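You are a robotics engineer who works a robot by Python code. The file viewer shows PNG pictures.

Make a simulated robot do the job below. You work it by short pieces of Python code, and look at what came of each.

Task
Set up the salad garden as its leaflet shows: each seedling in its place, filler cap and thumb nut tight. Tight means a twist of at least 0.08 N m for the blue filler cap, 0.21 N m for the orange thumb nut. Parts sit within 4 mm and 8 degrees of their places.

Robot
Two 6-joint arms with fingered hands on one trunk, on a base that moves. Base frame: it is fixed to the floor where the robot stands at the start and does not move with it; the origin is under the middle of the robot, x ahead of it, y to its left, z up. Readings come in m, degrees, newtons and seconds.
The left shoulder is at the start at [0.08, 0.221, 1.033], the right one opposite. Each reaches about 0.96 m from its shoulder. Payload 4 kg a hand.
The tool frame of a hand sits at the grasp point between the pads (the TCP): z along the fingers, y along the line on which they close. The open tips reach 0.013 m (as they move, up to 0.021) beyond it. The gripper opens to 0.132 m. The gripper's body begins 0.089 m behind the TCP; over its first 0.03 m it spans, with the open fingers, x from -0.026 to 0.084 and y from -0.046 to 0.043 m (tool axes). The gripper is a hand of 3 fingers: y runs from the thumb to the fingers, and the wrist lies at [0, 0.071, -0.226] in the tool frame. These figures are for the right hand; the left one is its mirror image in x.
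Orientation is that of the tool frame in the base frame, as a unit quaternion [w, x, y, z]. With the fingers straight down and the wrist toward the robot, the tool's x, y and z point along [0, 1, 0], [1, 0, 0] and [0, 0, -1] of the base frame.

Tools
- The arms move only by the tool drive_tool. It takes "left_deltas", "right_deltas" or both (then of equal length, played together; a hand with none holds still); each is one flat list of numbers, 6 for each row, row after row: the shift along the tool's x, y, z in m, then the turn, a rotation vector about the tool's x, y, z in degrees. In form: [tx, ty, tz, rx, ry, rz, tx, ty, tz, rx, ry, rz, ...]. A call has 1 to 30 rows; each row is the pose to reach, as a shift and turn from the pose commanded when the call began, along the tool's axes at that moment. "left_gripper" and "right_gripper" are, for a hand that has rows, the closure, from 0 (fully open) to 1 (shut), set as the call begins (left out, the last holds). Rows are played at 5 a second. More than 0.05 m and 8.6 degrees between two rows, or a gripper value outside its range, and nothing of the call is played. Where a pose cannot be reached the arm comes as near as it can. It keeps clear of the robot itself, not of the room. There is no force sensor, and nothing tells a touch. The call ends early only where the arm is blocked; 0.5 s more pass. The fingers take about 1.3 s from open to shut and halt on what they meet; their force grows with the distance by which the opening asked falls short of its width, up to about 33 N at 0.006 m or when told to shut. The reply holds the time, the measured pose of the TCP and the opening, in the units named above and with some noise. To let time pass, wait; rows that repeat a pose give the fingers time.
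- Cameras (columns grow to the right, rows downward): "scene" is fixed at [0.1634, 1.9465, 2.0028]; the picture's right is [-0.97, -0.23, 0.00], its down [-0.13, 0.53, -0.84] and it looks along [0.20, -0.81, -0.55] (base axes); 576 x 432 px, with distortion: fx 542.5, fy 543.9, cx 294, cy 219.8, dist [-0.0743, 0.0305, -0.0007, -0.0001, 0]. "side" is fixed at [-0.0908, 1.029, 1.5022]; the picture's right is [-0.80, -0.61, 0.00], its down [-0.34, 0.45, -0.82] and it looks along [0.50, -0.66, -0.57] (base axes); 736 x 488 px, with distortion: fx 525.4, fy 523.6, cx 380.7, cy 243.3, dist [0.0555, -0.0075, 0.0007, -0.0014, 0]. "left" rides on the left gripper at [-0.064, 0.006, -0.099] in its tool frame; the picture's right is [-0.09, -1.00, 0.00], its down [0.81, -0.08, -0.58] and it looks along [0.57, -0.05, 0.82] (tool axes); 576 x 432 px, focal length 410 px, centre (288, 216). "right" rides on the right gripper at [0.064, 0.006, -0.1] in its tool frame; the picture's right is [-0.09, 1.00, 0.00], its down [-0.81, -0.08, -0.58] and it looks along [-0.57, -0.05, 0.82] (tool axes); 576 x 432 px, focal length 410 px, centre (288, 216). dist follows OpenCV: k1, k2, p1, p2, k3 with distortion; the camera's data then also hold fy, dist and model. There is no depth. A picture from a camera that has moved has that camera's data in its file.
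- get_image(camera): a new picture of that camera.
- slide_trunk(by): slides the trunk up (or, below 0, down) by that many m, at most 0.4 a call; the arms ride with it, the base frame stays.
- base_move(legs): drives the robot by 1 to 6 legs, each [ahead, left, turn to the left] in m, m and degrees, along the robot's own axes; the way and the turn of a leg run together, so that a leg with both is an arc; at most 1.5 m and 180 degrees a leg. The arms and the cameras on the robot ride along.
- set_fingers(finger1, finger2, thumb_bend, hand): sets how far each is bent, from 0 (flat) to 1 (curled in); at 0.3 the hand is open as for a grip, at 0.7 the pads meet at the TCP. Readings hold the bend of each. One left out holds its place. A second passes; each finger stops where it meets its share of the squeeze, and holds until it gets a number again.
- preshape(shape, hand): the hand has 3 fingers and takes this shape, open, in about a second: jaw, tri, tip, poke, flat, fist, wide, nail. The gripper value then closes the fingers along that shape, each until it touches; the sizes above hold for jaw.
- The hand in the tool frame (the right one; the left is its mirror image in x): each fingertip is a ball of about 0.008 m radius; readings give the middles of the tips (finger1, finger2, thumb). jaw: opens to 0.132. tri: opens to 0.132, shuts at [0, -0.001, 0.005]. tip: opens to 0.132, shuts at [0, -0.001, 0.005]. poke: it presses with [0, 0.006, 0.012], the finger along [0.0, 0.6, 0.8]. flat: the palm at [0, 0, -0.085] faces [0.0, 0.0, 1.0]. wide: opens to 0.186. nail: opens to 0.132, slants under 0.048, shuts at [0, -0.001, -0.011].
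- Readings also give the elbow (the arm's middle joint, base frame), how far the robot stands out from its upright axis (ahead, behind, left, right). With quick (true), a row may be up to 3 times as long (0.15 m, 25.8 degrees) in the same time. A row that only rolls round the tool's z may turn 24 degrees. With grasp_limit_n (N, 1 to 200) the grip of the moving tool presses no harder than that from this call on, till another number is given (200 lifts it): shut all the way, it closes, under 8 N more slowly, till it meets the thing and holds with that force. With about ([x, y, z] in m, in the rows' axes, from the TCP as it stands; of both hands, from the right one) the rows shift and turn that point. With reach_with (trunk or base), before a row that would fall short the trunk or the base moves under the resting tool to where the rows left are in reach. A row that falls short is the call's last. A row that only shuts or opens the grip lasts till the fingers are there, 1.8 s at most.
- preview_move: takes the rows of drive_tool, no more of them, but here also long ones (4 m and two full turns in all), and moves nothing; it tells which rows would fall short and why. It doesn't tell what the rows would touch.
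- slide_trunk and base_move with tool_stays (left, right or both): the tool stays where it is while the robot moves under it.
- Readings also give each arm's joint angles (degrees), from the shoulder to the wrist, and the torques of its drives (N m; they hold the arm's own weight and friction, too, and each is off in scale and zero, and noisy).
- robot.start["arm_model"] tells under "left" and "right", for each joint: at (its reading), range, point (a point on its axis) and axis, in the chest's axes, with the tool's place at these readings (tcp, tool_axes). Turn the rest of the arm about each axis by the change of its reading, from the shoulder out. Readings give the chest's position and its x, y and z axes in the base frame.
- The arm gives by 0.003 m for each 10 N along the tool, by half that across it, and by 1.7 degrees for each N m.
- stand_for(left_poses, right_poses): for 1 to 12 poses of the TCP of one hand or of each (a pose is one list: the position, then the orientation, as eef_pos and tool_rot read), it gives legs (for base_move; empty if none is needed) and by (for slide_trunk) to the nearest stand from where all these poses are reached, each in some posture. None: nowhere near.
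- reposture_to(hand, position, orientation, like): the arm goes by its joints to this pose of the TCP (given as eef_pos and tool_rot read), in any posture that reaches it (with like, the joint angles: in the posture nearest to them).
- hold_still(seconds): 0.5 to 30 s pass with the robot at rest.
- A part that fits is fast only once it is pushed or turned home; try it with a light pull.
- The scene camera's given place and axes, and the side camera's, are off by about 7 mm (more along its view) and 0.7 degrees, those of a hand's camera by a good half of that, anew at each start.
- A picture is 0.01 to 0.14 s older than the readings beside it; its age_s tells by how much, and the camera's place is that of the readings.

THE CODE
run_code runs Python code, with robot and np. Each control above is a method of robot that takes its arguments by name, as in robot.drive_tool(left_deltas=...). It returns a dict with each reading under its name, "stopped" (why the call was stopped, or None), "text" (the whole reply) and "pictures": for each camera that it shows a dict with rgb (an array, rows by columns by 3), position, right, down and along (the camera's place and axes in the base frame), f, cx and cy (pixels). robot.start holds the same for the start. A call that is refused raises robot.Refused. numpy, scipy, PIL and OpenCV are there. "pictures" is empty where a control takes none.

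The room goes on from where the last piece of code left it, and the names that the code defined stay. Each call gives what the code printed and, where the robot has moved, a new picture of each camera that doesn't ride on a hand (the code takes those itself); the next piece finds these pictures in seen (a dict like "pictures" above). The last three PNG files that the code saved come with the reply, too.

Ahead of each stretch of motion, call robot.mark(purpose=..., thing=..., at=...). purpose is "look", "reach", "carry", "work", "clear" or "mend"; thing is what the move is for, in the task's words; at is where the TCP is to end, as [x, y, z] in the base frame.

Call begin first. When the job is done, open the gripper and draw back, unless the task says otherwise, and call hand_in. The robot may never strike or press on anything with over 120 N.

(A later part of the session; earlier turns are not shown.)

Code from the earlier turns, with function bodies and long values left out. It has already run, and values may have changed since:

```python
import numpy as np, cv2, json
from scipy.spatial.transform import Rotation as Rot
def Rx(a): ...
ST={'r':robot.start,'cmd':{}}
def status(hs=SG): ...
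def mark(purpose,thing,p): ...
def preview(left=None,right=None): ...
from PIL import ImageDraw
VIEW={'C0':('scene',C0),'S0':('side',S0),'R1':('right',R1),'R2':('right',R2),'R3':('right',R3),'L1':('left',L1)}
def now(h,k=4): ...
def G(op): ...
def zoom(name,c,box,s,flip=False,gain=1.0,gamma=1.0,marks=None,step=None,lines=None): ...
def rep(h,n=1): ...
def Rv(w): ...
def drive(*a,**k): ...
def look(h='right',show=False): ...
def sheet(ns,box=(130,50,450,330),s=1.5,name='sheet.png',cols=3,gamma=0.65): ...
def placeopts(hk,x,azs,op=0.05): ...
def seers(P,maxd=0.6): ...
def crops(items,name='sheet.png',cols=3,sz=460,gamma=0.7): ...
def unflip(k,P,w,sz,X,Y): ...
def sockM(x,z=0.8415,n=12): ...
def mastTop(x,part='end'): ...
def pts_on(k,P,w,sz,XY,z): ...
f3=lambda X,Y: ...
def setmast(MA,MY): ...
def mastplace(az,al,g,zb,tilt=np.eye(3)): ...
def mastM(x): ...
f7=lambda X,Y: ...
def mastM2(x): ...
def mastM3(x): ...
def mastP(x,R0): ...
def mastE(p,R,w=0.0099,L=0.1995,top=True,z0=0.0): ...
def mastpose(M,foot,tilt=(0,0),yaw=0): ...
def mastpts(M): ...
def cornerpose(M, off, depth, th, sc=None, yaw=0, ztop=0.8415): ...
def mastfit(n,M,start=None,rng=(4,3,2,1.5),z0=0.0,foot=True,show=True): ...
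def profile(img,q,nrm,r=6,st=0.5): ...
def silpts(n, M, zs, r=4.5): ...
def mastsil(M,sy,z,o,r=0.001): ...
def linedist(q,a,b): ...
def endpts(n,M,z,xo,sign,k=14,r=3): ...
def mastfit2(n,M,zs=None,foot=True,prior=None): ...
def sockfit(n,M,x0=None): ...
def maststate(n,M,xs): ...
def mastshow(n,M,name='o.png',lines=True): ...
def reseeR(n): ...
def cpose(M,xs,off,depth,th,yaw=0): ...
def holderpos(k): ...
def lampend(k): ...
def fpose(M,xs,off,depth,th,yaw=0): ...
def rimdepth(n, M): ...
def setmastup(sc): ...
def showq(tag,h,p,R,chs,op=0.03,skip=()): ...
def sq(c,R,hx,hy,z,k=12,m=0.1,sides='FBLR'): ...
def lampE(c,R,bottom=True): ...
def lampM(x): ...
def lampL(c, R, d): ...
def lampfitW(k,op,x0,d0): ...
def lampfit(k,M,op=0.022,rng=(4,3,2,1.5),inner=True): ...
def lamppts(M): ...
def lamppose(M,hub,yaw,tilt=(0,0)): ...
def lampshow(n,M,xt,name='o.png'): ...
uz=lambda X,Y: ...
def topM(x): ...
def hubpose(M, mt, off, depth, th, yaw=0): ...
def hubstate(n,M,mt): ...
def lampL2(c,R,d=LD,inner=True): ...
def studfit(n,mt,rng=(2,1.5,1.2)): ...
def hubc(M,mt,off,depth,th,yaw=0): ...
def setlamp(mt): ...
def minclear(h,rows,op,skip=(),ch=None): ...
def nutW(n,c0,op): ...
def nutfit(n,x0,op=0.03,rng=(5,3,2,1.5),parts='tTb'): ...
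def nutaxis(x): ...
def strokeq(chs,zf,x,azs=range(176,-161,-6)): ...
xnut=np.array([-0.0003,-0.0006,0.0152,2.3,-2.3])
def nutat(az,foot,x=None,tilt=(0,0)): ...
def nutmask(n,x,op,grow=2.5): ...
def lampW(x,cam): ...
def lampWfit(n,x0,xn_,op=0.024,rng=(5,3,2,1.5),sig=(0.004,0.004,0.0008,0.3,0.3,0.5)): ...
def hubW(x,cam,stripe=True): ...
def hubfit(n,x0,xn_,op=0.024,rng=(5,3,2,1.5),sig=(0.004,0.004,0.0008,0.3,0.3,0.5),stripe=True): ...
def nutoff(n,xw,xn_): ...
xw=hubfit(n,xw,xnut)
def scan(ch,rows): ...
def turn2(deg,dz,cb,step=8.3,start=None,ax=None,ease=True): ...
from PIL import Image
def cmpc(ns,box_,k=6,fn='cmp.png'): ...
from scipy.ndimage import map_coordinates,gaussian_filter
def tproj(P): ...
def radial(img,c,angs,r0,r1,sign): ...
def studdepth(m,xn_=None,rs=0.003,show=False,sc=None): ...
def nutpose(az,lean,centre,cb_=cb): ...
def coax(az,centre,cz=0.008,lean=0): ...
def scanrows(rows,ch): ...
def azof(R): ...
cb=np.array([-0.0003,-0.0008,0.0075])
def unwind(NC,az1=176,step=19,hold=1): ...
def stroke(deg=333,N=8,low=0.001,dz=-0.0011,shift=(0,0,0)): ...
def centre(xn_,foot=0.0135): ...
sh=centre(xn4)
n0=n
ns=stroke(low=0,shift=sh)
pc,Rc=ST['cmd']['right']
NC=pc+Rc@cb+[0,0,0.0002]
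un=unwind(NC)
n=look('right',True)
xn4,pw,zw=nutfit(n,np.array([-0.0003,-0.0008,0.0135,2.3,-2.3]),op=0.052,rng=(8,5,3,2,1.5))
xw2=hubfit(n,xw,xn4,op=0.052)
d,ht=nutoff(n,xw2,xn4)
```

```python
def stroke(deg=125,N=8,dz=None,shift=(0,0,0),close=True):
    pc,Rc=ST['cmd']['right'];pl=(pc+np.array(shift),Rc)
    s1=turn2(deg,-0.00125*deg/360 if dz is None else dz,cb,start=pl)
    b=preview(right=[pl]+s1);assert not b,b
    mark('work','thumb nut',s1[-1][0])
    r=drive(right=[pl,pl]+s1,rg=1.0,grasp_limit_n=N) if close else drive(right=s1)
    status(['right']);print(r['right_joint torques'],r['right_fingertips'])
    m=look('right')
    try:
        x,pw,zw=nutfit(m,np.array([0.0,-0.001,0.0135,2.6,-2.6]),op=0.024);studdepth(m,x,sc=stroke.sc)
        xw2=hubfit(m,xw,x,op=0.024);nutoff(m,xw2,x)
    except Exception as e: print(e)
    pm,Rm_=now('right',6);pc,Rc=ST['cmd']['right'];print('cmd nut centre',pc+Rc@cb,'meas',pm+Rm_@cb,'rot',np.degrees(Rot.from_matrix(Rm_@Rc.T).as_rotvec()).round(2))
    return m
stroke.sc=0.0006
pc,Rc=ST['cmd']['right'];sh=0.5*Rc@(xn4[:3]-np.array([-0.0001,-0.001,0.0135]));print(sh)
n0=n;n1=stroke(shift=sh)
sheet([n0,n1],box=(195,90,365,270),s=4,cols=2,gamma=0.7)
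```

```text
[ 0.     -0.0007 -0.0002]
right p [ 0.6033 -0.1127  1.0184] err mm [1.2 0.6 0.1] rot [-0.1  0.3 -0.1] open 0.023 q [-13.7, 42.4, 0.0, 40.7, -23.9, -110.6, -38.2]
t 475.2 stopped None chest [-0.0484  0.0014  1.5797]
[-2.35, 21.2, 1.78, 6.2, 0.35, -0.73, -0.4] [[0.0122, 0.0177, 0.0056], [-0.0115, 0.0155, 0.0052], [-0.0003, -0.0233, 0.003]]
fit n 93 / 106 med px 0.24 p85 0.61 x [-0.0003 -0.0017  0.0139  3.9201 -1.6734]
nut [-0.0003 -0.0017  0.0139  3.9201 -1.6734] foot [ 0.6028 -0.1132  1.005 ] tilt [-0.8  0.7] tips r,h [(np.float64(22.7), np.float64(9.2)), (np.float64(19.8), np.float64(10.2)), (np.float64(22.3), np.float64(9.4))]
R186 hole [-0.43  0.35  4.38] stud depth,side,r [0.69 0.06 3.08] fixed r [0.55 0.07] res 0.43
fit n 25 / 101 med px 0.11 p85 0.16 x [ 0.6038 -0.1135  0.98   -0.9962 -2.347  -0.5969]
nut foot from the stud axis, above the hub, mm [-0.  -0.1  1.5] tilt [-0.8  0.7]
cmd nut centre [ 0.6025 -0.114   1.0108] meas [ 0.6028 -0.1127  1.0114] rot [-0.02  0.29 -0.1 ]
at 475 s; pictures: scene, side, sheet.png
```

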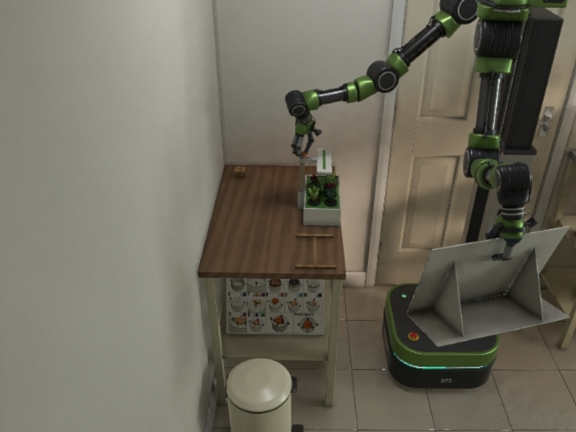

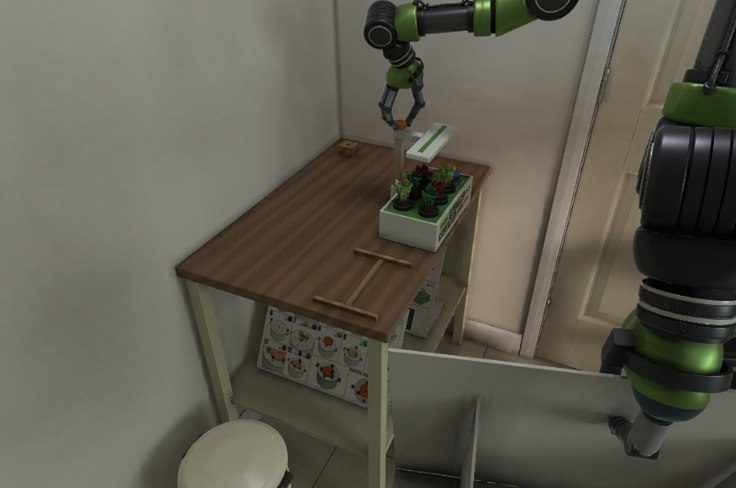

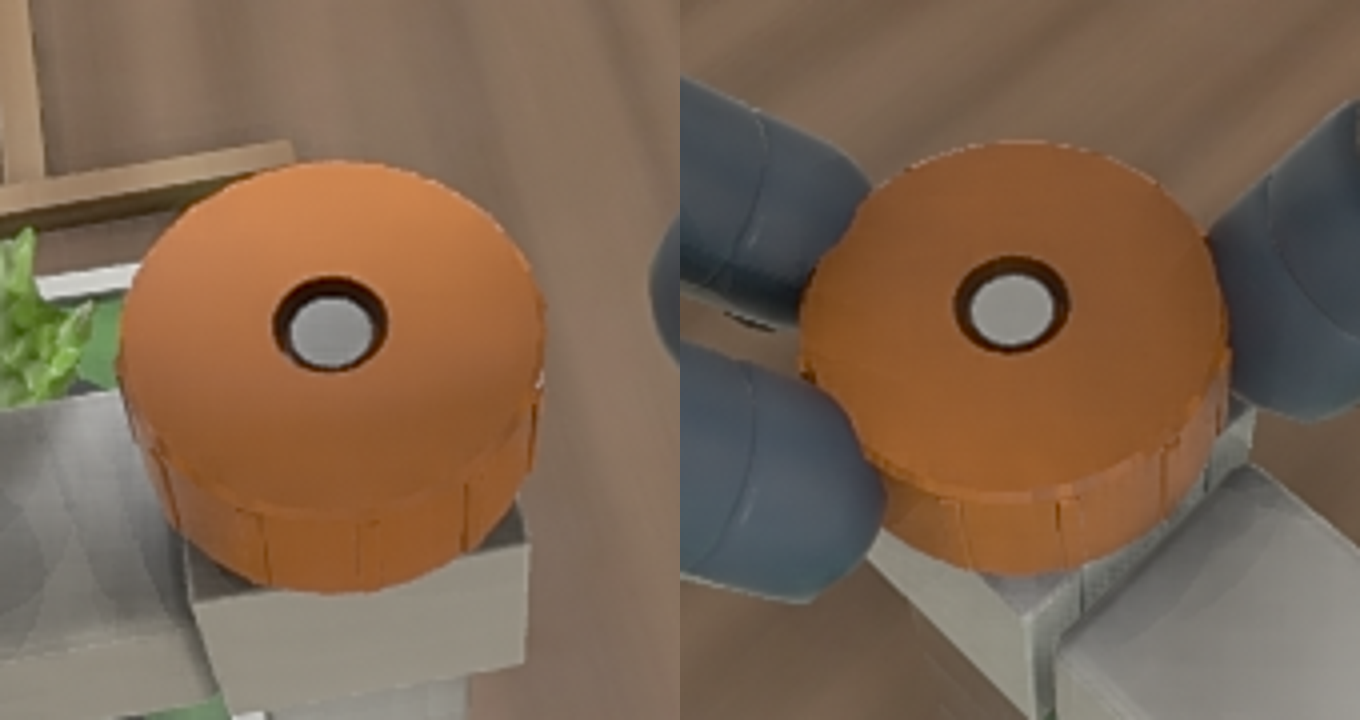

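```python
cb=np.array([-0.0002,-0.0013,0.0075]);pc,Rc=ST['cmd']['right'];sh=np.r_[np.array([0.6025,-0.1138])-(pc+Rc@cb)[:2],0];print(sh)
stroke.sc=0.0
n2=stroke(208,shift=sh,close=False)
sheet([n1,n2],box=(195,90,365,270),s=4,cols=2,gamma=0.7)
```

```text
[0.0003 0.0005 0.    ]
right p [ 0.6024 -0.1145  1.0173] err mm [ 0.7  0.1 -0.3] rot [-0.1  0.1  0.2] open 0.0241 q [-7.1, 22.3, 0.0, 74.0, 12.6, -60.5, 162.8]
t 481.2 stopped None chest [-0.0513  0.0013  1.581 ]
[-1.08, 18.78, 2.35, 8.33, -0.03, 0.69, -0.07] [[0.0124, 0.0173, 0.0044], [-0.0126, 0.0168, 0.0055], [-0.0003, -0.0233, 0.003]]
fit n 95 / 106 med px 0.2 p85 0.71 x [-0.0004 -0.0016  0.0131  2.412  -2.4384]
nut [-0.0004 -0.0016  0.0131  2.412  -2.4384] foot [ 0.6032 -0.1124  1.004 ] tilt [-0.   0.5] tips r,h [(np.float64(22.7), np.float64(8.9)), (np.float64(21.6), np.float64(8.9)), (np.float64(22.1), np.float64(9.1))]
R187 hole [-0.32  0.02  4.21] stud depth,side,r [-0.05  0.01  3.09] fixed r [-0.22  0.01] res 0.34
fit n 64 / 78 med px 0.19 p85 0.32 x [ 0.6038 -0.1133  0.9797 -1.068  -2.4178 -0.8601]
nut foot from the stud axis, above the hub, mm [0.4 0.5 0.8] tilt [-0.   0.5]
cmd nut centre [ 0.6025 -0.1138  1.01  ] meas [ 0.6033 -0.1127  1.0096] rot [-0.17  0.17  0.28]
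at 481 s; pictures: scene, side, sheet.png
```

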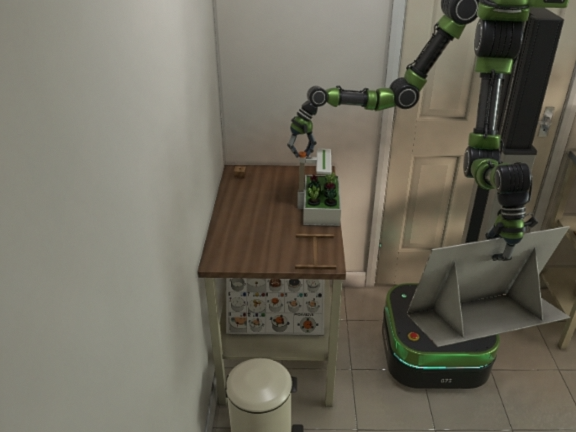

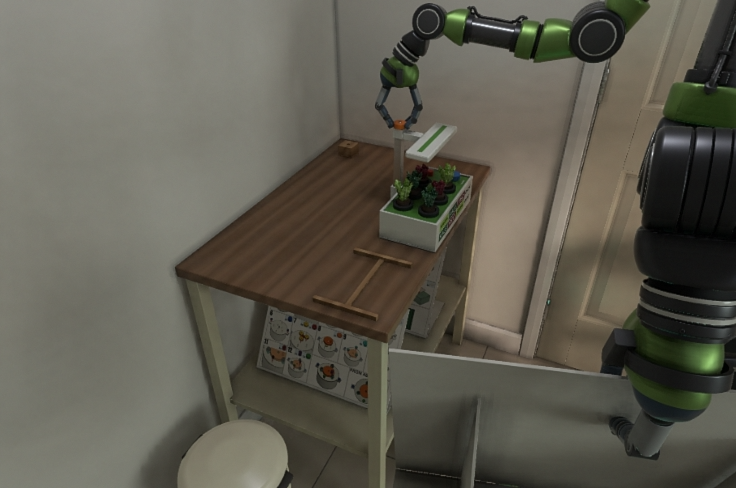

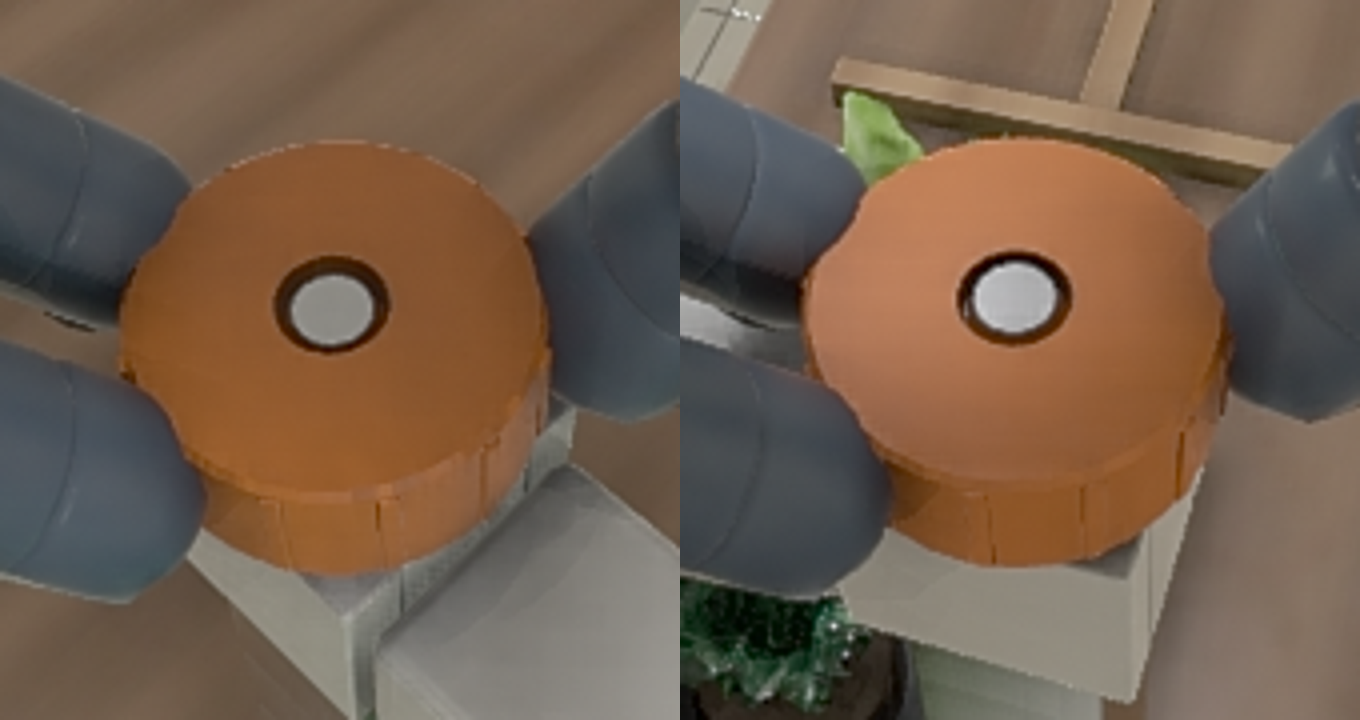

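```python
pc,Rc=ST['cmd']['right'];NC=pc+Rc@cb+[0,0,0.0002];print(NC)
un=unwind(NC);assert not preview(right=un)
mark('reach','thumb nut',un[-1][0])
r=drive(right=un,rg=G(0.052));status(['right'])
n=look('right',True);xn4,pw,zw=nutfit(n,np.array([-0.0003,-0.0008,0.0135,2.3,-2.3]),op=0.052,rng=(8,5,3,2,1.5));studdepth(n,xn4,sc=0.0)
xw2=hubfit(n,xw,xn4,op=0.052);d,ht=nutoff(n,xw2,xn4);print(xw2,ht)
```

```text
[ 0.6025 -0.1138  1.0102]
right p [ 0.6023 -0.1115  1.018 ] err mm [0.8 2.8 0.2] rot [-0.1  0.1  0.1] open 0.0523 q [-10.3, 21.5, 0.0, 75.3, -8.4, -59.9, -162.2]
t 487.2 stopped None chest [-0.0508  0.0013  1.5809]
fit n 126 / 144 med px 0.34 p85 0.77 x [ 0.001  -0.0012  0.013   1.6717 -5.5071]
nut [ 0.001  -0.0012  0.013   1.6717 -5.5071] foot [ 0.6034 -0.1125  1.0057] tilt [0.8 3.1] tips r,h [(np.float64(36.9), np.float64(8.3)), (np.float64(36.8), np.float64(10.0)), (np.float64(33.9), np.float64(8.0))]
R188 hole [-0.48  0.02  4.22] stud depth,side,r [0.05 0.02 3.08] fixed r [-0.1   0.03] res 0.54
fit n 66 / 93 med px 0.22 p85 0.46 x [ 0.6039 -0.1126  0.9801 -1.017  -2.1246 -0.5671]
nut foot from the stud axis, above the hub, mm [ 0.4 -0.3  2.2] tilt [0.8 3.1]
[ 0.6039 -0.1126  0.9801 -1.017  -2.1246 -0.5671] [ 0.6031 -0.1122  1.0036]
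at 487 s; pictures: scene, side, last.png
```

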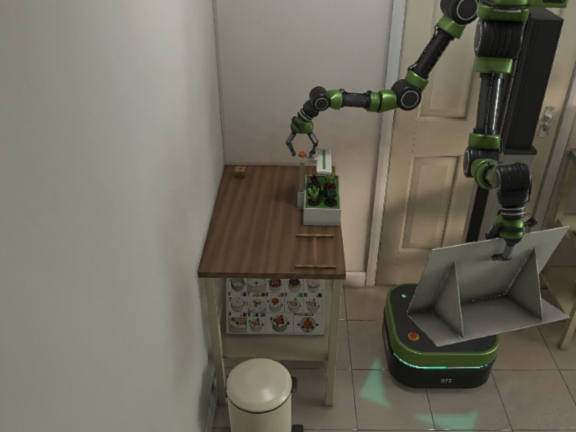

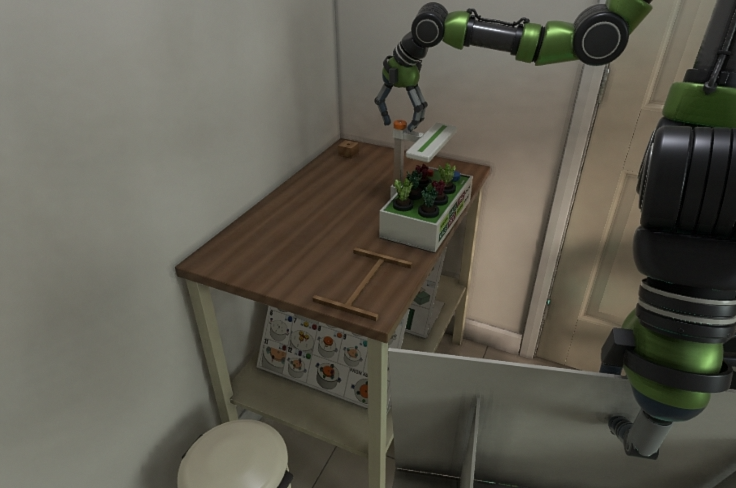

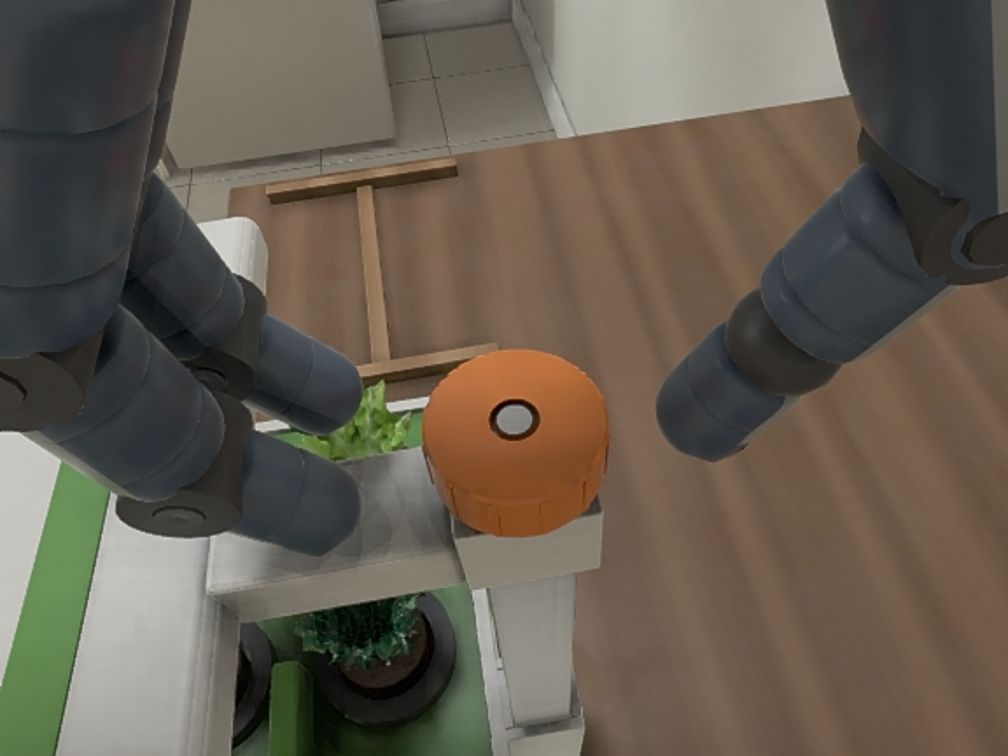

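```python
stroke.sc=-0.0005
n0=n;n1=stroke(shift=(0,0,0))
sheet([n0,n1],box=(195,90,365,270),s=4,cols=2,gamma=0.7)
```

```text
right p [ 0.6027 -0.112   1.0173] err mm [ 0.1  0.9 -0. ] rot [-0.1 -0.1  0.2] open 0.0246 q [-13.9, 42.1, 0.0, 41.1, -24.1, -110.2, -38.2]
t 492.6 stopped None chest [-0.0508  0.0021  1.579 ]
[-1.36, 21.45, 2.07, 6.76, -0.09, -0.41, -0.36] [[0.0121, 0.0163, 0.0049], [-0.0118, 0.0158, 0.005], [0.0004, -0.0238, 0.0035]]
fit n 96 / 106 med px 0.32 p85 0.72 x [-0.0012 -0.0026  0.0139  4.3046 -2.0193]
nut [-0.0012 -0.0026  0.0139  4.3046 -2.0193] foot [ 0.6022 -0.115   1.0039] tilt [-0.7  0.9] tips r,h [(np.float64(22.7), np.float64(9.9)), (np.float64(20.4), np.float64(10.6)), (np.float64(22.0), np.float64(8.7))]
R189 hole [-0.4   0.33  4.38] stud depth,side,r [-0.55 -0.02  3.08] fixed r [-0.68 -0.02] res 0.45
fit n 26 / 104 med px 0.08 p85 0.34 x [ 0.603  -0.1148  0.9819 -0.5399 -2.4098 -0.6275]
nut foot from the stud axis, above the hub, mm [ 0.1 -0.4 -1.5] tilt [-0.7  0.9]
cmd nut centre [ 0.6025 -0.1138  1.0098] meas [ 0.6017 -0.1135  1.0104] rot [-0.14 -0.09  0.12]
at 493 s; pictures: scene, side, sheet.png
```

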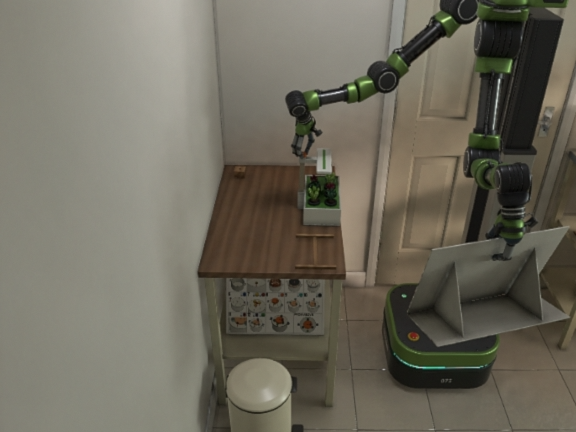

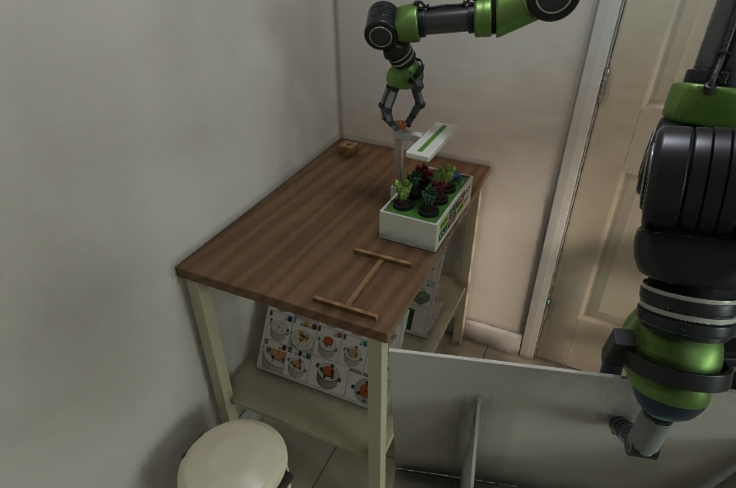

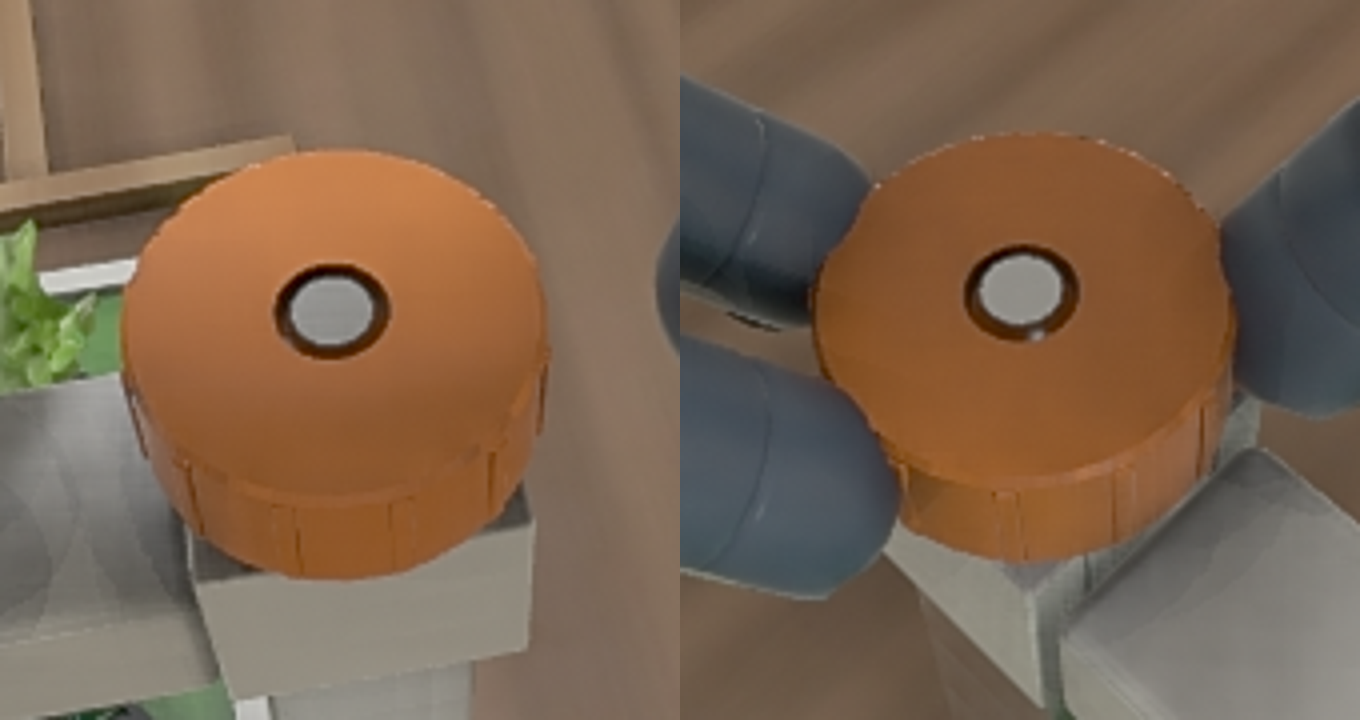

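```python
stroke.sc=-0.001
n2=stroke(104,close=False)
sheet([n1,n2],box=(195,90,365,270),s=4,cols=2,gamma=0.7)
```

```text
right p [ 0.6036 -0.1137  1.0176] err mm [0.3 0.5 0.6] rot [-0.2  0.1  0.1] open 0.0245 q [-5.2, 41.3, 0.0, 42.6, 30.6, -103.4, 61.7]
t 496.0 stopped None chest [-0.0504  0.0019  1.579 ]
[-1.05, 21.15, 1.67, 7.65, 0.61, -0.32, 0.13] [[0.0121, 0.0163, 0.0049], [-0.013, 0.0172, 0.0046], [-0.0006, -0.0236, 0.0038]]
fit n 95 / 106 med px 0.24 p85 0.69 x [-0.0025 -0.0018  0.0141  3.1207 -1.5137]
nut [-0.0025 -0.0018  0.0141  3.1207 -1.5137] foot [ 0.6009 -0.1131  1.003 ] tilt [-0.6  0.6] tips r,h [(np.float64(23.1), np.float64(9.7)), (np.float64(21.1), np.float64(10.8)), (np.float64(22.4), np.float64(9.0))]
R190 hole [-0.31  0.17  4.37] stud depth,side,r [-0.72 -0.01  3.1 ] fixed r [-0.9  -0.01] res 0.45
fit n 93 / 93 med px 0.16 p85 0.28 x [ 0.6021 -0.1131  0.9801 -0.8169 -1.1254 -1.7078]
nut foot from the stud axis, above the hub, mm [-0.7 -0.3 -0.6] tilt [-0.6  0.6]
cmd nut centre [ 0.6025 -0.1138  1.0094] meas [ 0.6029 -0.1116  1.0095] rot [-0.12 -0.1   0.06]
at 496 s; pictures: scene, side, sheet.png
```

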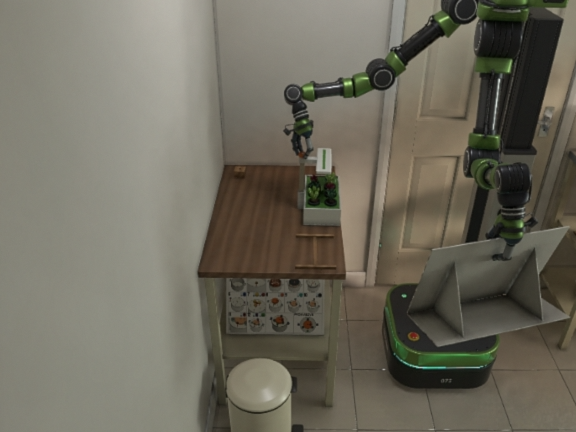

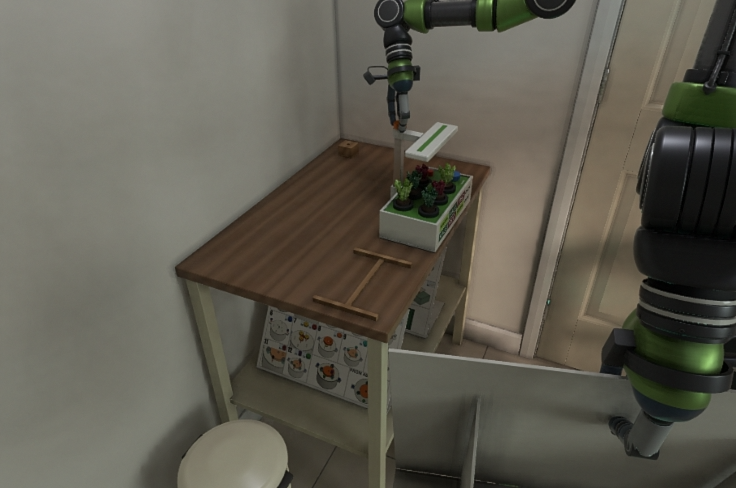

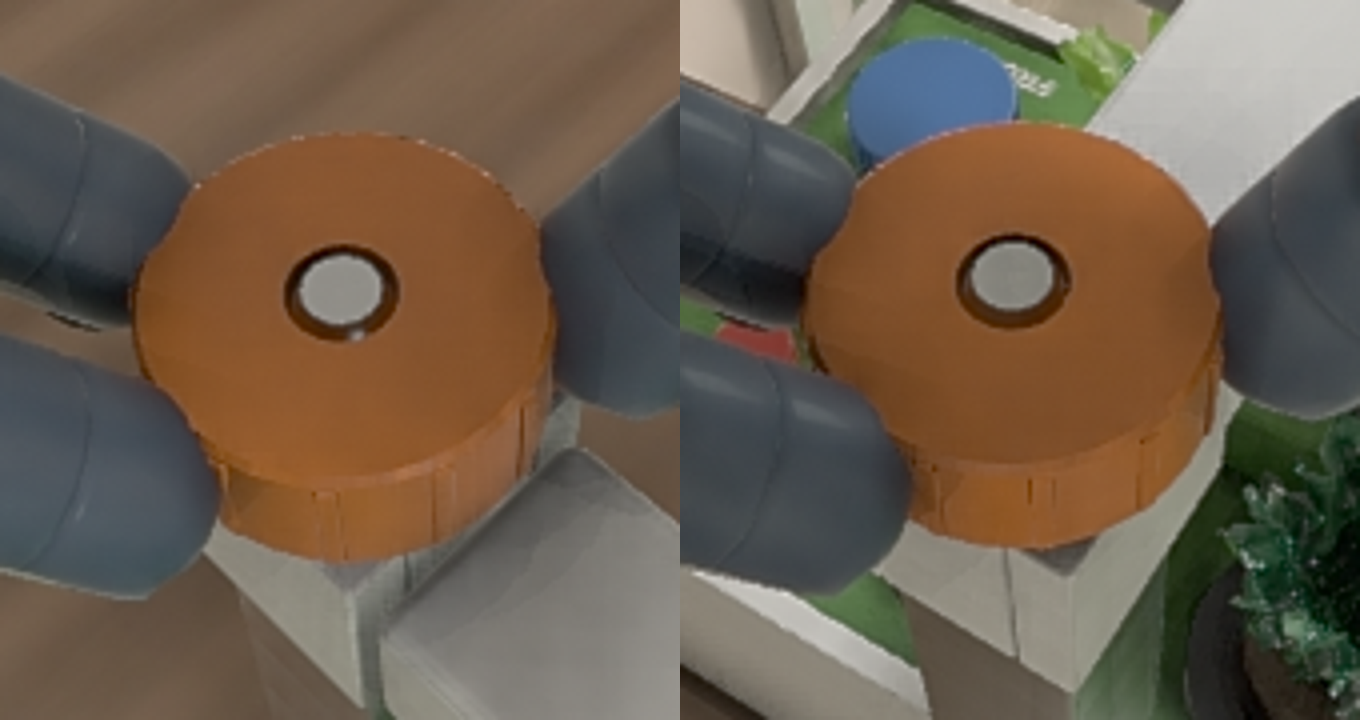

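```python
def ribs(m,x,show=False):
    # brightness profile round the nut's side, by angle in the tool frame
    a=np.asarray(VIEW[m][1]['rgb'],float)[...,0];Rr=Rx(180)@Rv([x[3],x[4],0]);th=np.radians(np.arange(-60,60,0.25));o=[]
    for h in np.linspace(0.003,0.009,7):
        P=x[:3]+(np.c_[0.0161*np.cos(th),0.0161*np.sin(th),h+0*th])@Rr.T;uv=tproj(P);o.append(map_coordinates(a,[uv[:,1],uv[:,0]],order=3))
    return np.array(o)
def ribsheet(ms,xs):
    T=[]
    for m,x in zip(ms,xs):
        o=ribs(m,x);o=o/gaussian_filter(o,(3,20));T+=[np.clip(128+(cv2.resize(o,(1440,70),interpolation=cv2.INTER_CUBIC)-1)*700,0,255),np.zeros((6,1440))]
    im=Image.fromarray(np.vstack(T).astype(np.uint8)).convert('RGB');d=ImageDraw.Draw(im)
    for a in range(-60,60,10): d.line([(a+60)*12,0,(a+60)*12,8],fill=(255,0,0));d.text(((a+60)*12+2,0),str(a),fill=(255,0,0))
    im.save('ribs.png')
def fitnut(m,op=0.024,x0=(-0.0015,-0.0017,0.014,3,-2)): return nutfit(m,np.array(x0,float),op=op)[0]
S0={k:seen[k] for k in seen}
cb=np.array([-0.0016,-0.0016,0.0075])
rows=turn2(20,0,cb,step=5)
mark('work','thumb nut',rows[-1][0])
r=drive(right=rep('right',2)+rows,rg=1.0,grasp_limit_n=15);status(['right']);print(r['right_joint torques'],r['right_fingertips'])
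n3=look('right');xs=[fitnut(m) for m in(n1,n2,n3)];studdepth(n3,xs[-1],sc=-0.001);hubfit(n3,xw2*0+[0.6021,-0.1131,0.9801,-0.8,-1.1,-1.7],xs[-1])
ribsheet([n1,n2,n3],xs);sheet([n2,n3],box=(165,70,395,300),s=3,cols=2,gamma=0.7)
pm,Rm_=now('right',6);pc,Rc=ST['cmd']['right'];print('cmd nut centre',pc+Rc@cb,'meas',pm+Rm_@cb,'rot',np.degrees(Rot.from_matrix(Rm_@Rc.T).as_rotvec()).round(2))
```

```text
right p [ 0.6046 -0.1127  1.0169] err mm [ 1.3  2.3 -0.1] rot [0.2 0.1 0.6] open 0.0257 q [-4.1, 36.9, 0.0, 50.3, 35.7, -96.0, 79.0]
t 497.6 stopped None chest [-0.0494 -0.0004  1.5793]
[-1.4, 18.09, 2.23, 6.21, 0.58, -0.96, 0.53] [[0.0115, 0.0145, 0.0035], [-0.0124, 0.0177, 0.0047], [-0.0003, -0.0234, 0.0038]]
fit n 101 / 116 med px 0.31 p85 0.72 x [-0.0012 -0.0026  0.0139  4.3751 -1.9353]
nut [-0.0012 -0.0026  0.0139  4.3751 -1.9353] foot [ 0.6022 -0.115   1.0039] tilt [-0.7  1. ] tips r,h [(np.float64(20.9), np.float64(11.3)), (np.float64(22.3), np.float64(11.1)), (np.float64(21.6), np.float64(8.5))]
fit n 104 / 116 med px 0.23 p85 0.85 x [-0.0025 -0.0018  0.014   3.1319 -1.635 ]
nut [-0.0025 -0.0018  0.014   3.1319 -1.635 ] foot [ 0.6009 -0.113   1.0031] tilt [-0.6  0.5] tips r,h [(np.float64(21.2), np.float64(11.0)), (np.float64(21.3), np.float64(10.6)), (np.float64(22.3), np.float64(8.9))]
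fit n 52 / 116 med px 0.3 p85 1.34 x [-0.0008 -0.0005  0.0097 -3.7479 -2.2214]
nut [-0.0008 -0.0005  0.0097 -3.7479 -2.2214] foot [ 0.6041 -0.1127  1.0075] tilt [-2.9  6.4] tips r,h [(np.float64(19.8), np.float64(4.7)), (np.float64(21.7), np.float64(4.2)), (np.float64(22.5), np.float64(7.3))]
R191 hole [-0.82 -0.24  4.19] stud depth,side,r [-0.61 -0.01  3.04] fixed r [-0.67 -0.01] res 0.33
fit n 87 / 87 med px 0.2 p85 0.39 x [ 0.601  -0.1132  0.9779 -0.8248  0.3708 -1.9416]
cmd nut centre [ 0.6012 -0.1144  1.0094] meas [ 0.603  -0.1118  1.0096] rot [0.14 0.07 0.51]
at 498 s; pictures: scene, side, ribs.png, sheet.png
```

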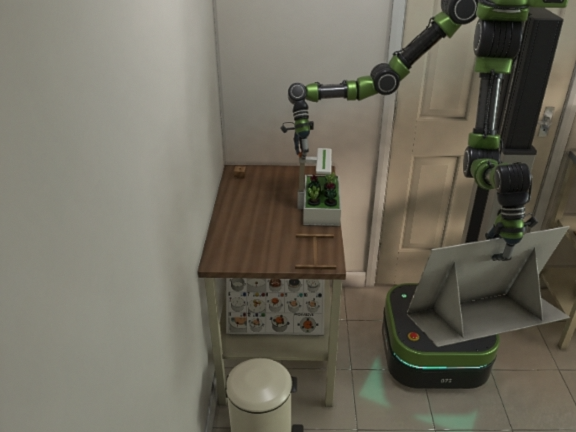

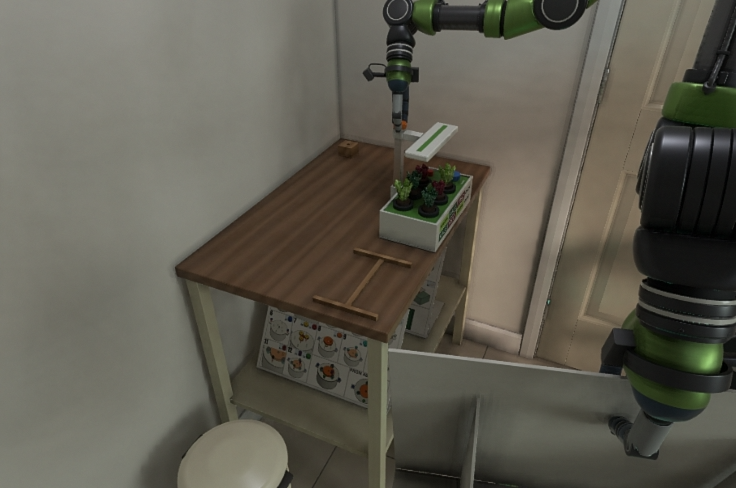

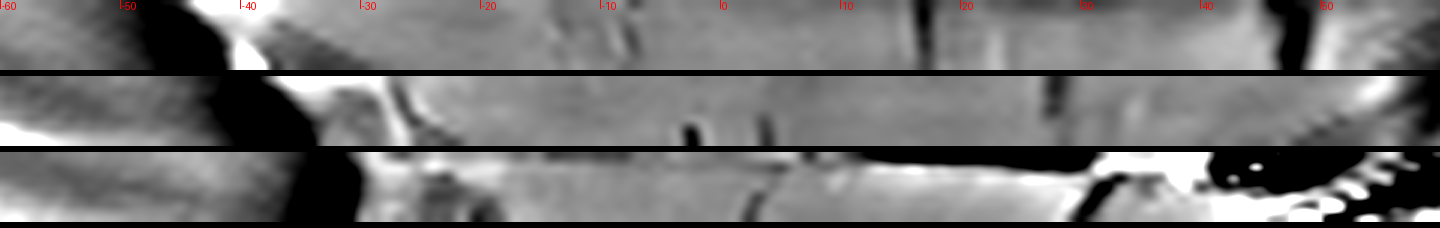

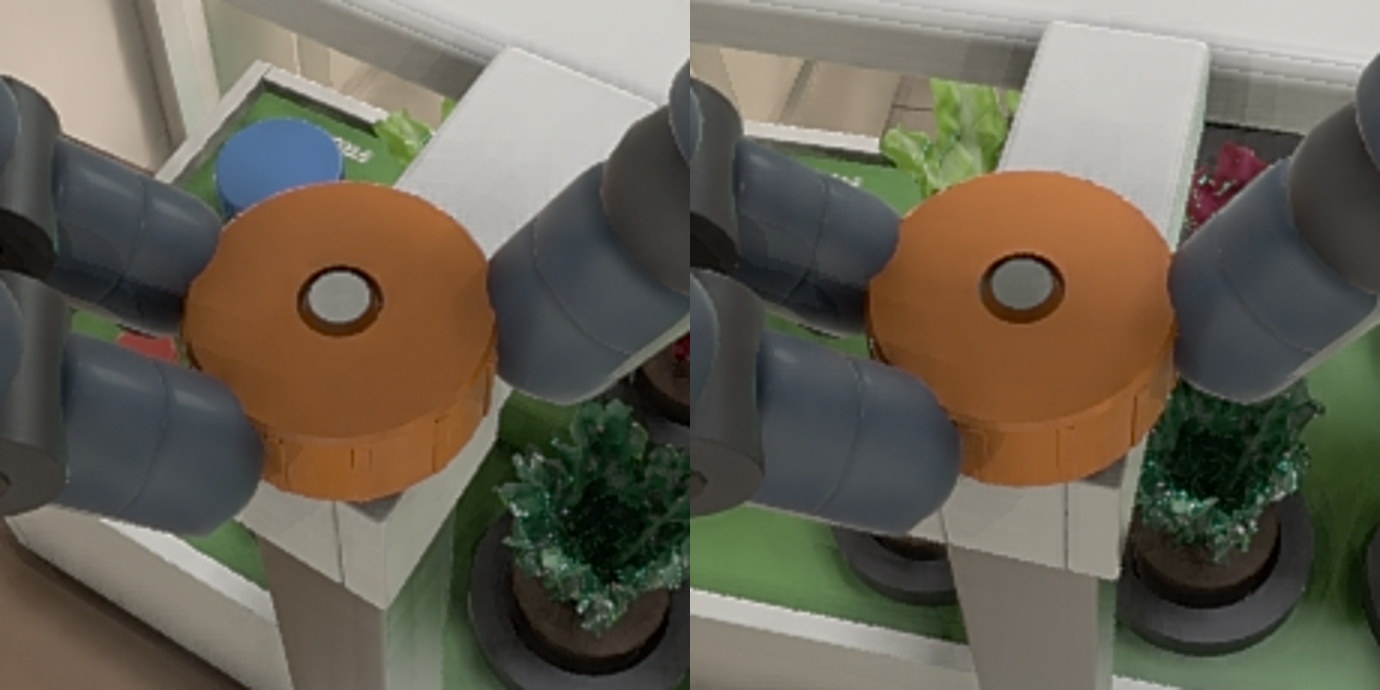

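```python
xs[2]=fitnut(n3,x0=(-0.0045,-0.0015,0.0145,2.5,-2));studdepth(n3,xs[2],sc=-0.001)
ribsheet([n1,n2,n3],xs)
def diffs(A,B,name='diff.png'):
    T=[]
    for k,bx in(('side',(370,110,490,260)),('scene',(280,135,360,235))):
        s=540/(bx[3]-bx[1]);a,b=[np.asarray(X[k]['rgb'],float) for X in(A,B)];b=b*a.mean()/b.mean()
        c=np.dstack([a.mean(2),b.mean(2),b.mean(2)]);T.append(zoom('/tmp/_t.png',dict(rgb=c),bx,s,gamma=0.7))
    im=Image.new('RGB',(sum(t.width for t in T),540));x=0
    for t in T: im.paste(t,(x,0));x+=t.width
    im.save(name)
print([k for k in VIEW if k[0] in 'SC'][-8:])
diffs({'side':VIEW['S61'][1] if VIEW['S61'][0]=='side' else VIEW['C61'][1],'scene':VIEW['C61'][1] if VIEW['S61'][0]=='side' else VIEW['S61'][1]},seen)
```

```text
fit n 94 / 114 med px 0.35 p85 0.94 x [-0.0027 -0.0008  0.012   2.3549 -5.3359]
nut [-0.0027 -0.0008  0.012   2.3549 -5.3359] foot [ 0.6021 -0.1131  1.0052] tilt [-4.1 -0.3] tips r,h [(np.float64(21.2), np.float64(7.8)), (np.float64(20.3), np.float64(8.9)), (np.float64(23.1), np.float64(7.0))]
R191 hole [-0.4  -0.06  4.3 ] stud depth,side,r [-0.62  0.01  3.11] fixed r [-0.81 -0.  ] res 0.43
['S23', 'S55', 'S60', 'C60', 'S61', 'C61', 'S62', 'S63']
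at 498 s; pictures: ribs.png, diff.png
```

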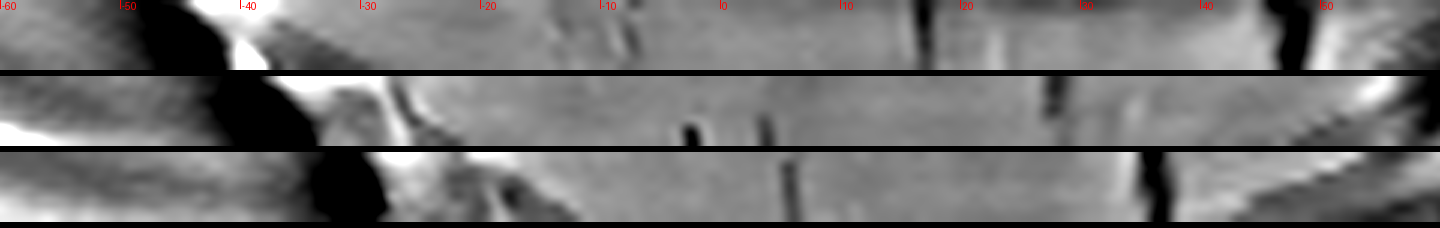

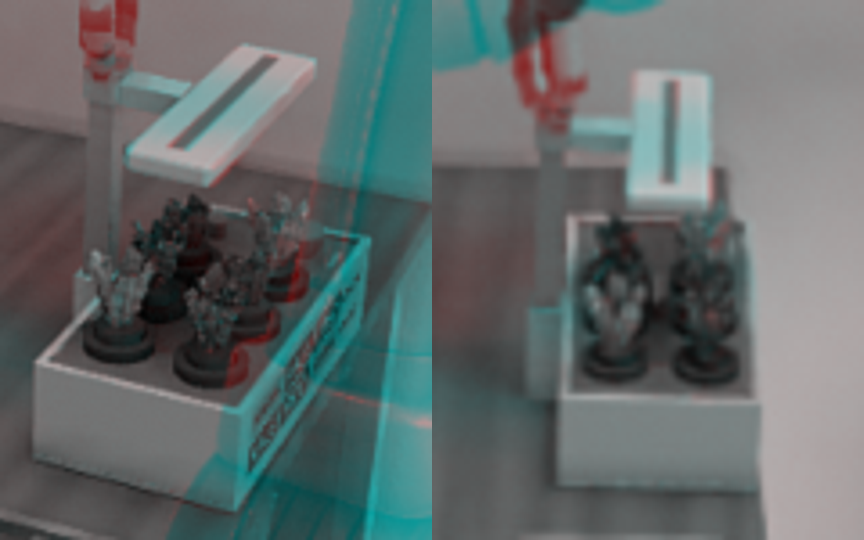

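```python
cb=np.array([-0.002,-0.0013,0.0075])
rows=turn2(16,0,cb,step=4)
mark('work','thumb nut',rows[-1][0])
r=drive(right=rows);status(['right']);print(r['right_joint torques'],r['right_fingertips'])
n4=look('right');xs.append(fitnut(n4,x0=(-0.004,-0.0012,0.0135,2.5,-2.5)));studdepth(n4,xs[-1],sc=-0.001);hubfit(n4,np.array([0.601,-0.1132,0.979,-0.8,0.,-1.9]),xs[-1])
ribsheet([n1,n2,n3,n4],xs);sheet([n3,n4],box=(165,70,395,300),s=3,cols=2,gamma=0.7)
pm,Rm_=now('right',10);pc,Rc=ST['cmd']['right'];print('cmd nut centre',pc+Rc@cb,'meas',pm+Rm_@cb,'rot',np.degrees(Rot.from_matrix(Rm_@Rc.T).as_rotvec()).round(2))
```

```text
right p [ 0.6062 -0.1137  1.02  ] err mm [3.1 2.  3. ] rot [-0.3 -0.2  0.9] open 0.0242 q [-3.7, 33.3, 0.0, 56.8, 36.7, -89.0, 92.9]
t 498.7 stopped None chest [-0.0495 -0.0003  1.5793]
[-1.81, 16.27, 2.0, 6.27, 0.42, -0.89, 0.91] [[0.0113, 0.0108, 0.0041], [-0.0117, 0.0187, 0.0044], [0.0001, -0.0223, 0.0034]]
fit n 83 / 113 med px 0.28 p85 0.92 x [-0.0063 -0.0021  0.0129  3.6107 -2.1866]
nut [-0.0063 -0.0021  0.0129  3.6107 -2.1866] foot [ 0.5995 -0.112   1.0055] tilt [-1.2 -0.3] tips r,h [(np.float64(21.7), np.float64(8.9)), (np.float64(20.8), np.float64(10.0)), (np.float64(21.8), np.float64(8.0))]
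R192 hole [-0.35  0.23  4.3 ] stud depth,side,r [-0.75  0.02  3.09] fixed r [-0.9   0.03] res 0.47
fit n 105 / 115 med px 0.21 p85 0.28 x [ 0.5993 -0.1124  0.9789 -0.7869 -0.1927 -1.9717]
cmd nut centre [ 0.6009 -0.1148  1.0095] meas [ 0.6039 -0.1123  1.0109] rot [-0.21 -0.33  0.86]
at 499 s; pictures: scene, side, ribs.png, sheet.png
```

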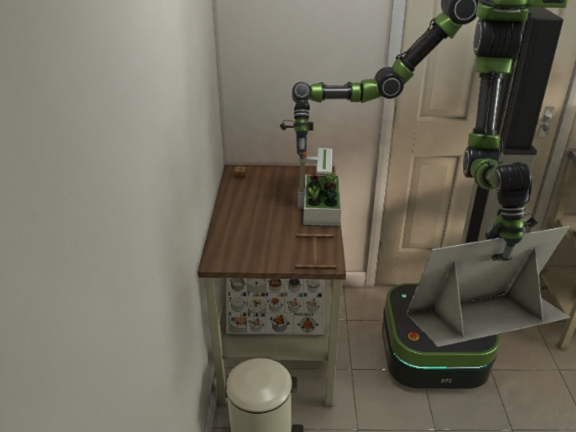

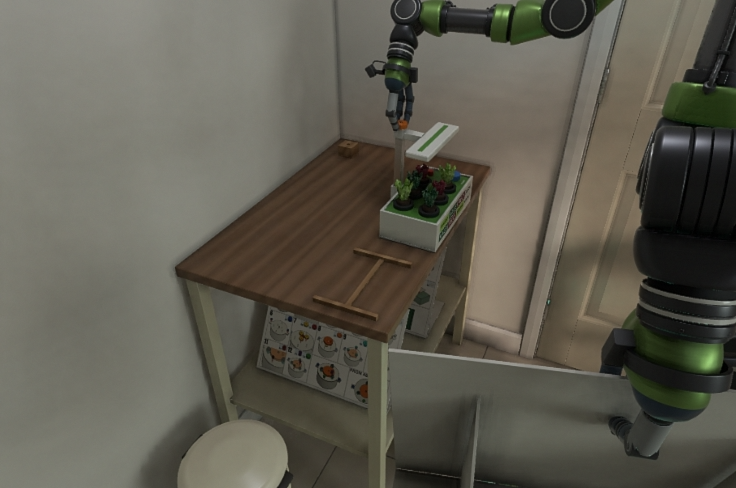

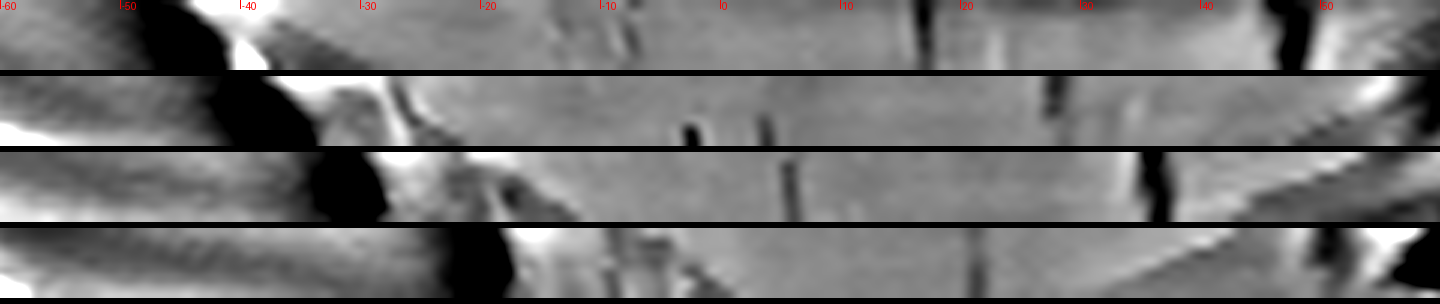

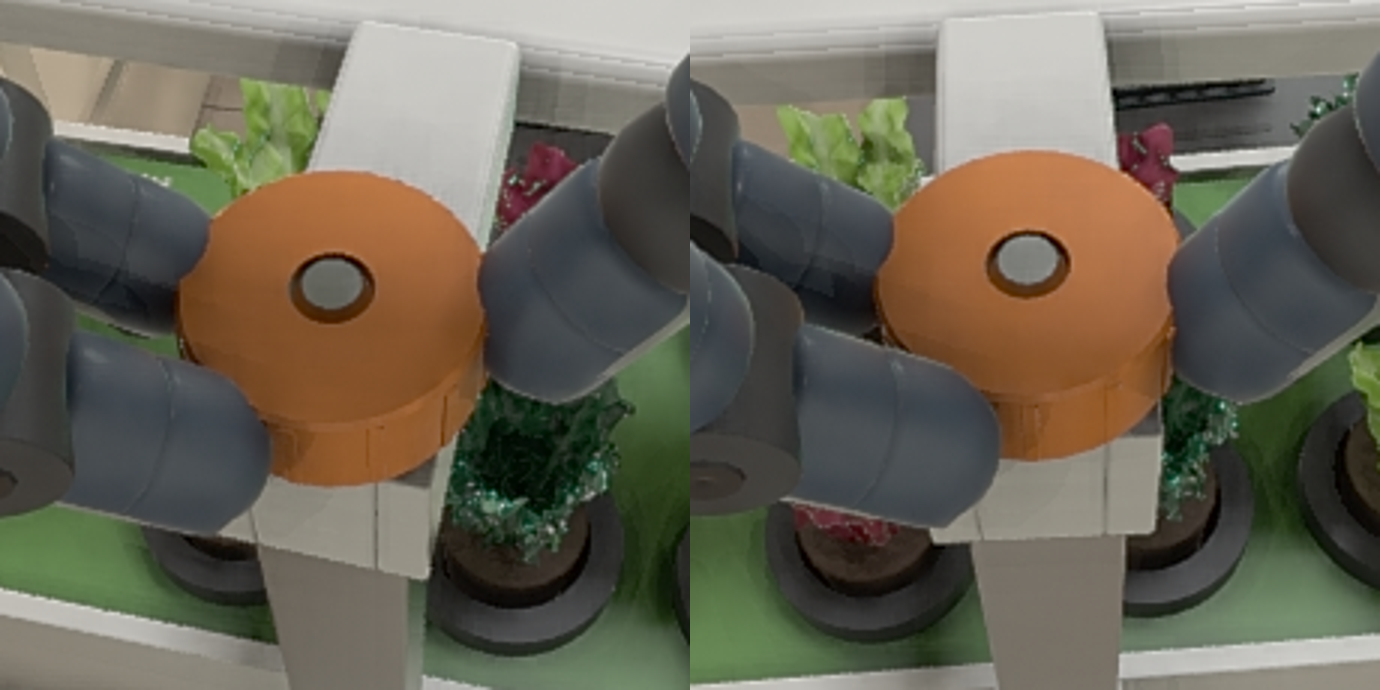

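```python
def torq(k=12):
    rs=[robot.get_image(camera='right') for i in range(k)]
    if 'right_joint torques' not in rs[0]: print(list(rs[0]));return None,None
    T=np.array([x['right_joint torques'] for x in rs]);Q=np.array([x['right_joint angles'] for x in rs]);print('tq',T.mean(0).round(2),'sd',T.std(0).round(2),'q',Q.mean(0).round(2),Q.std(0).round(2));return T.mean(0),Q.mean(0)
T4,Q4=torq();P4=now('right',12);S4={k:seen[k] for k in seen};n4b=look('right')
diffs(S0,S4)
```

```text
['stopped', 'text', 'taken', 'pictures']
at 499 s; pictures: diff.png
```

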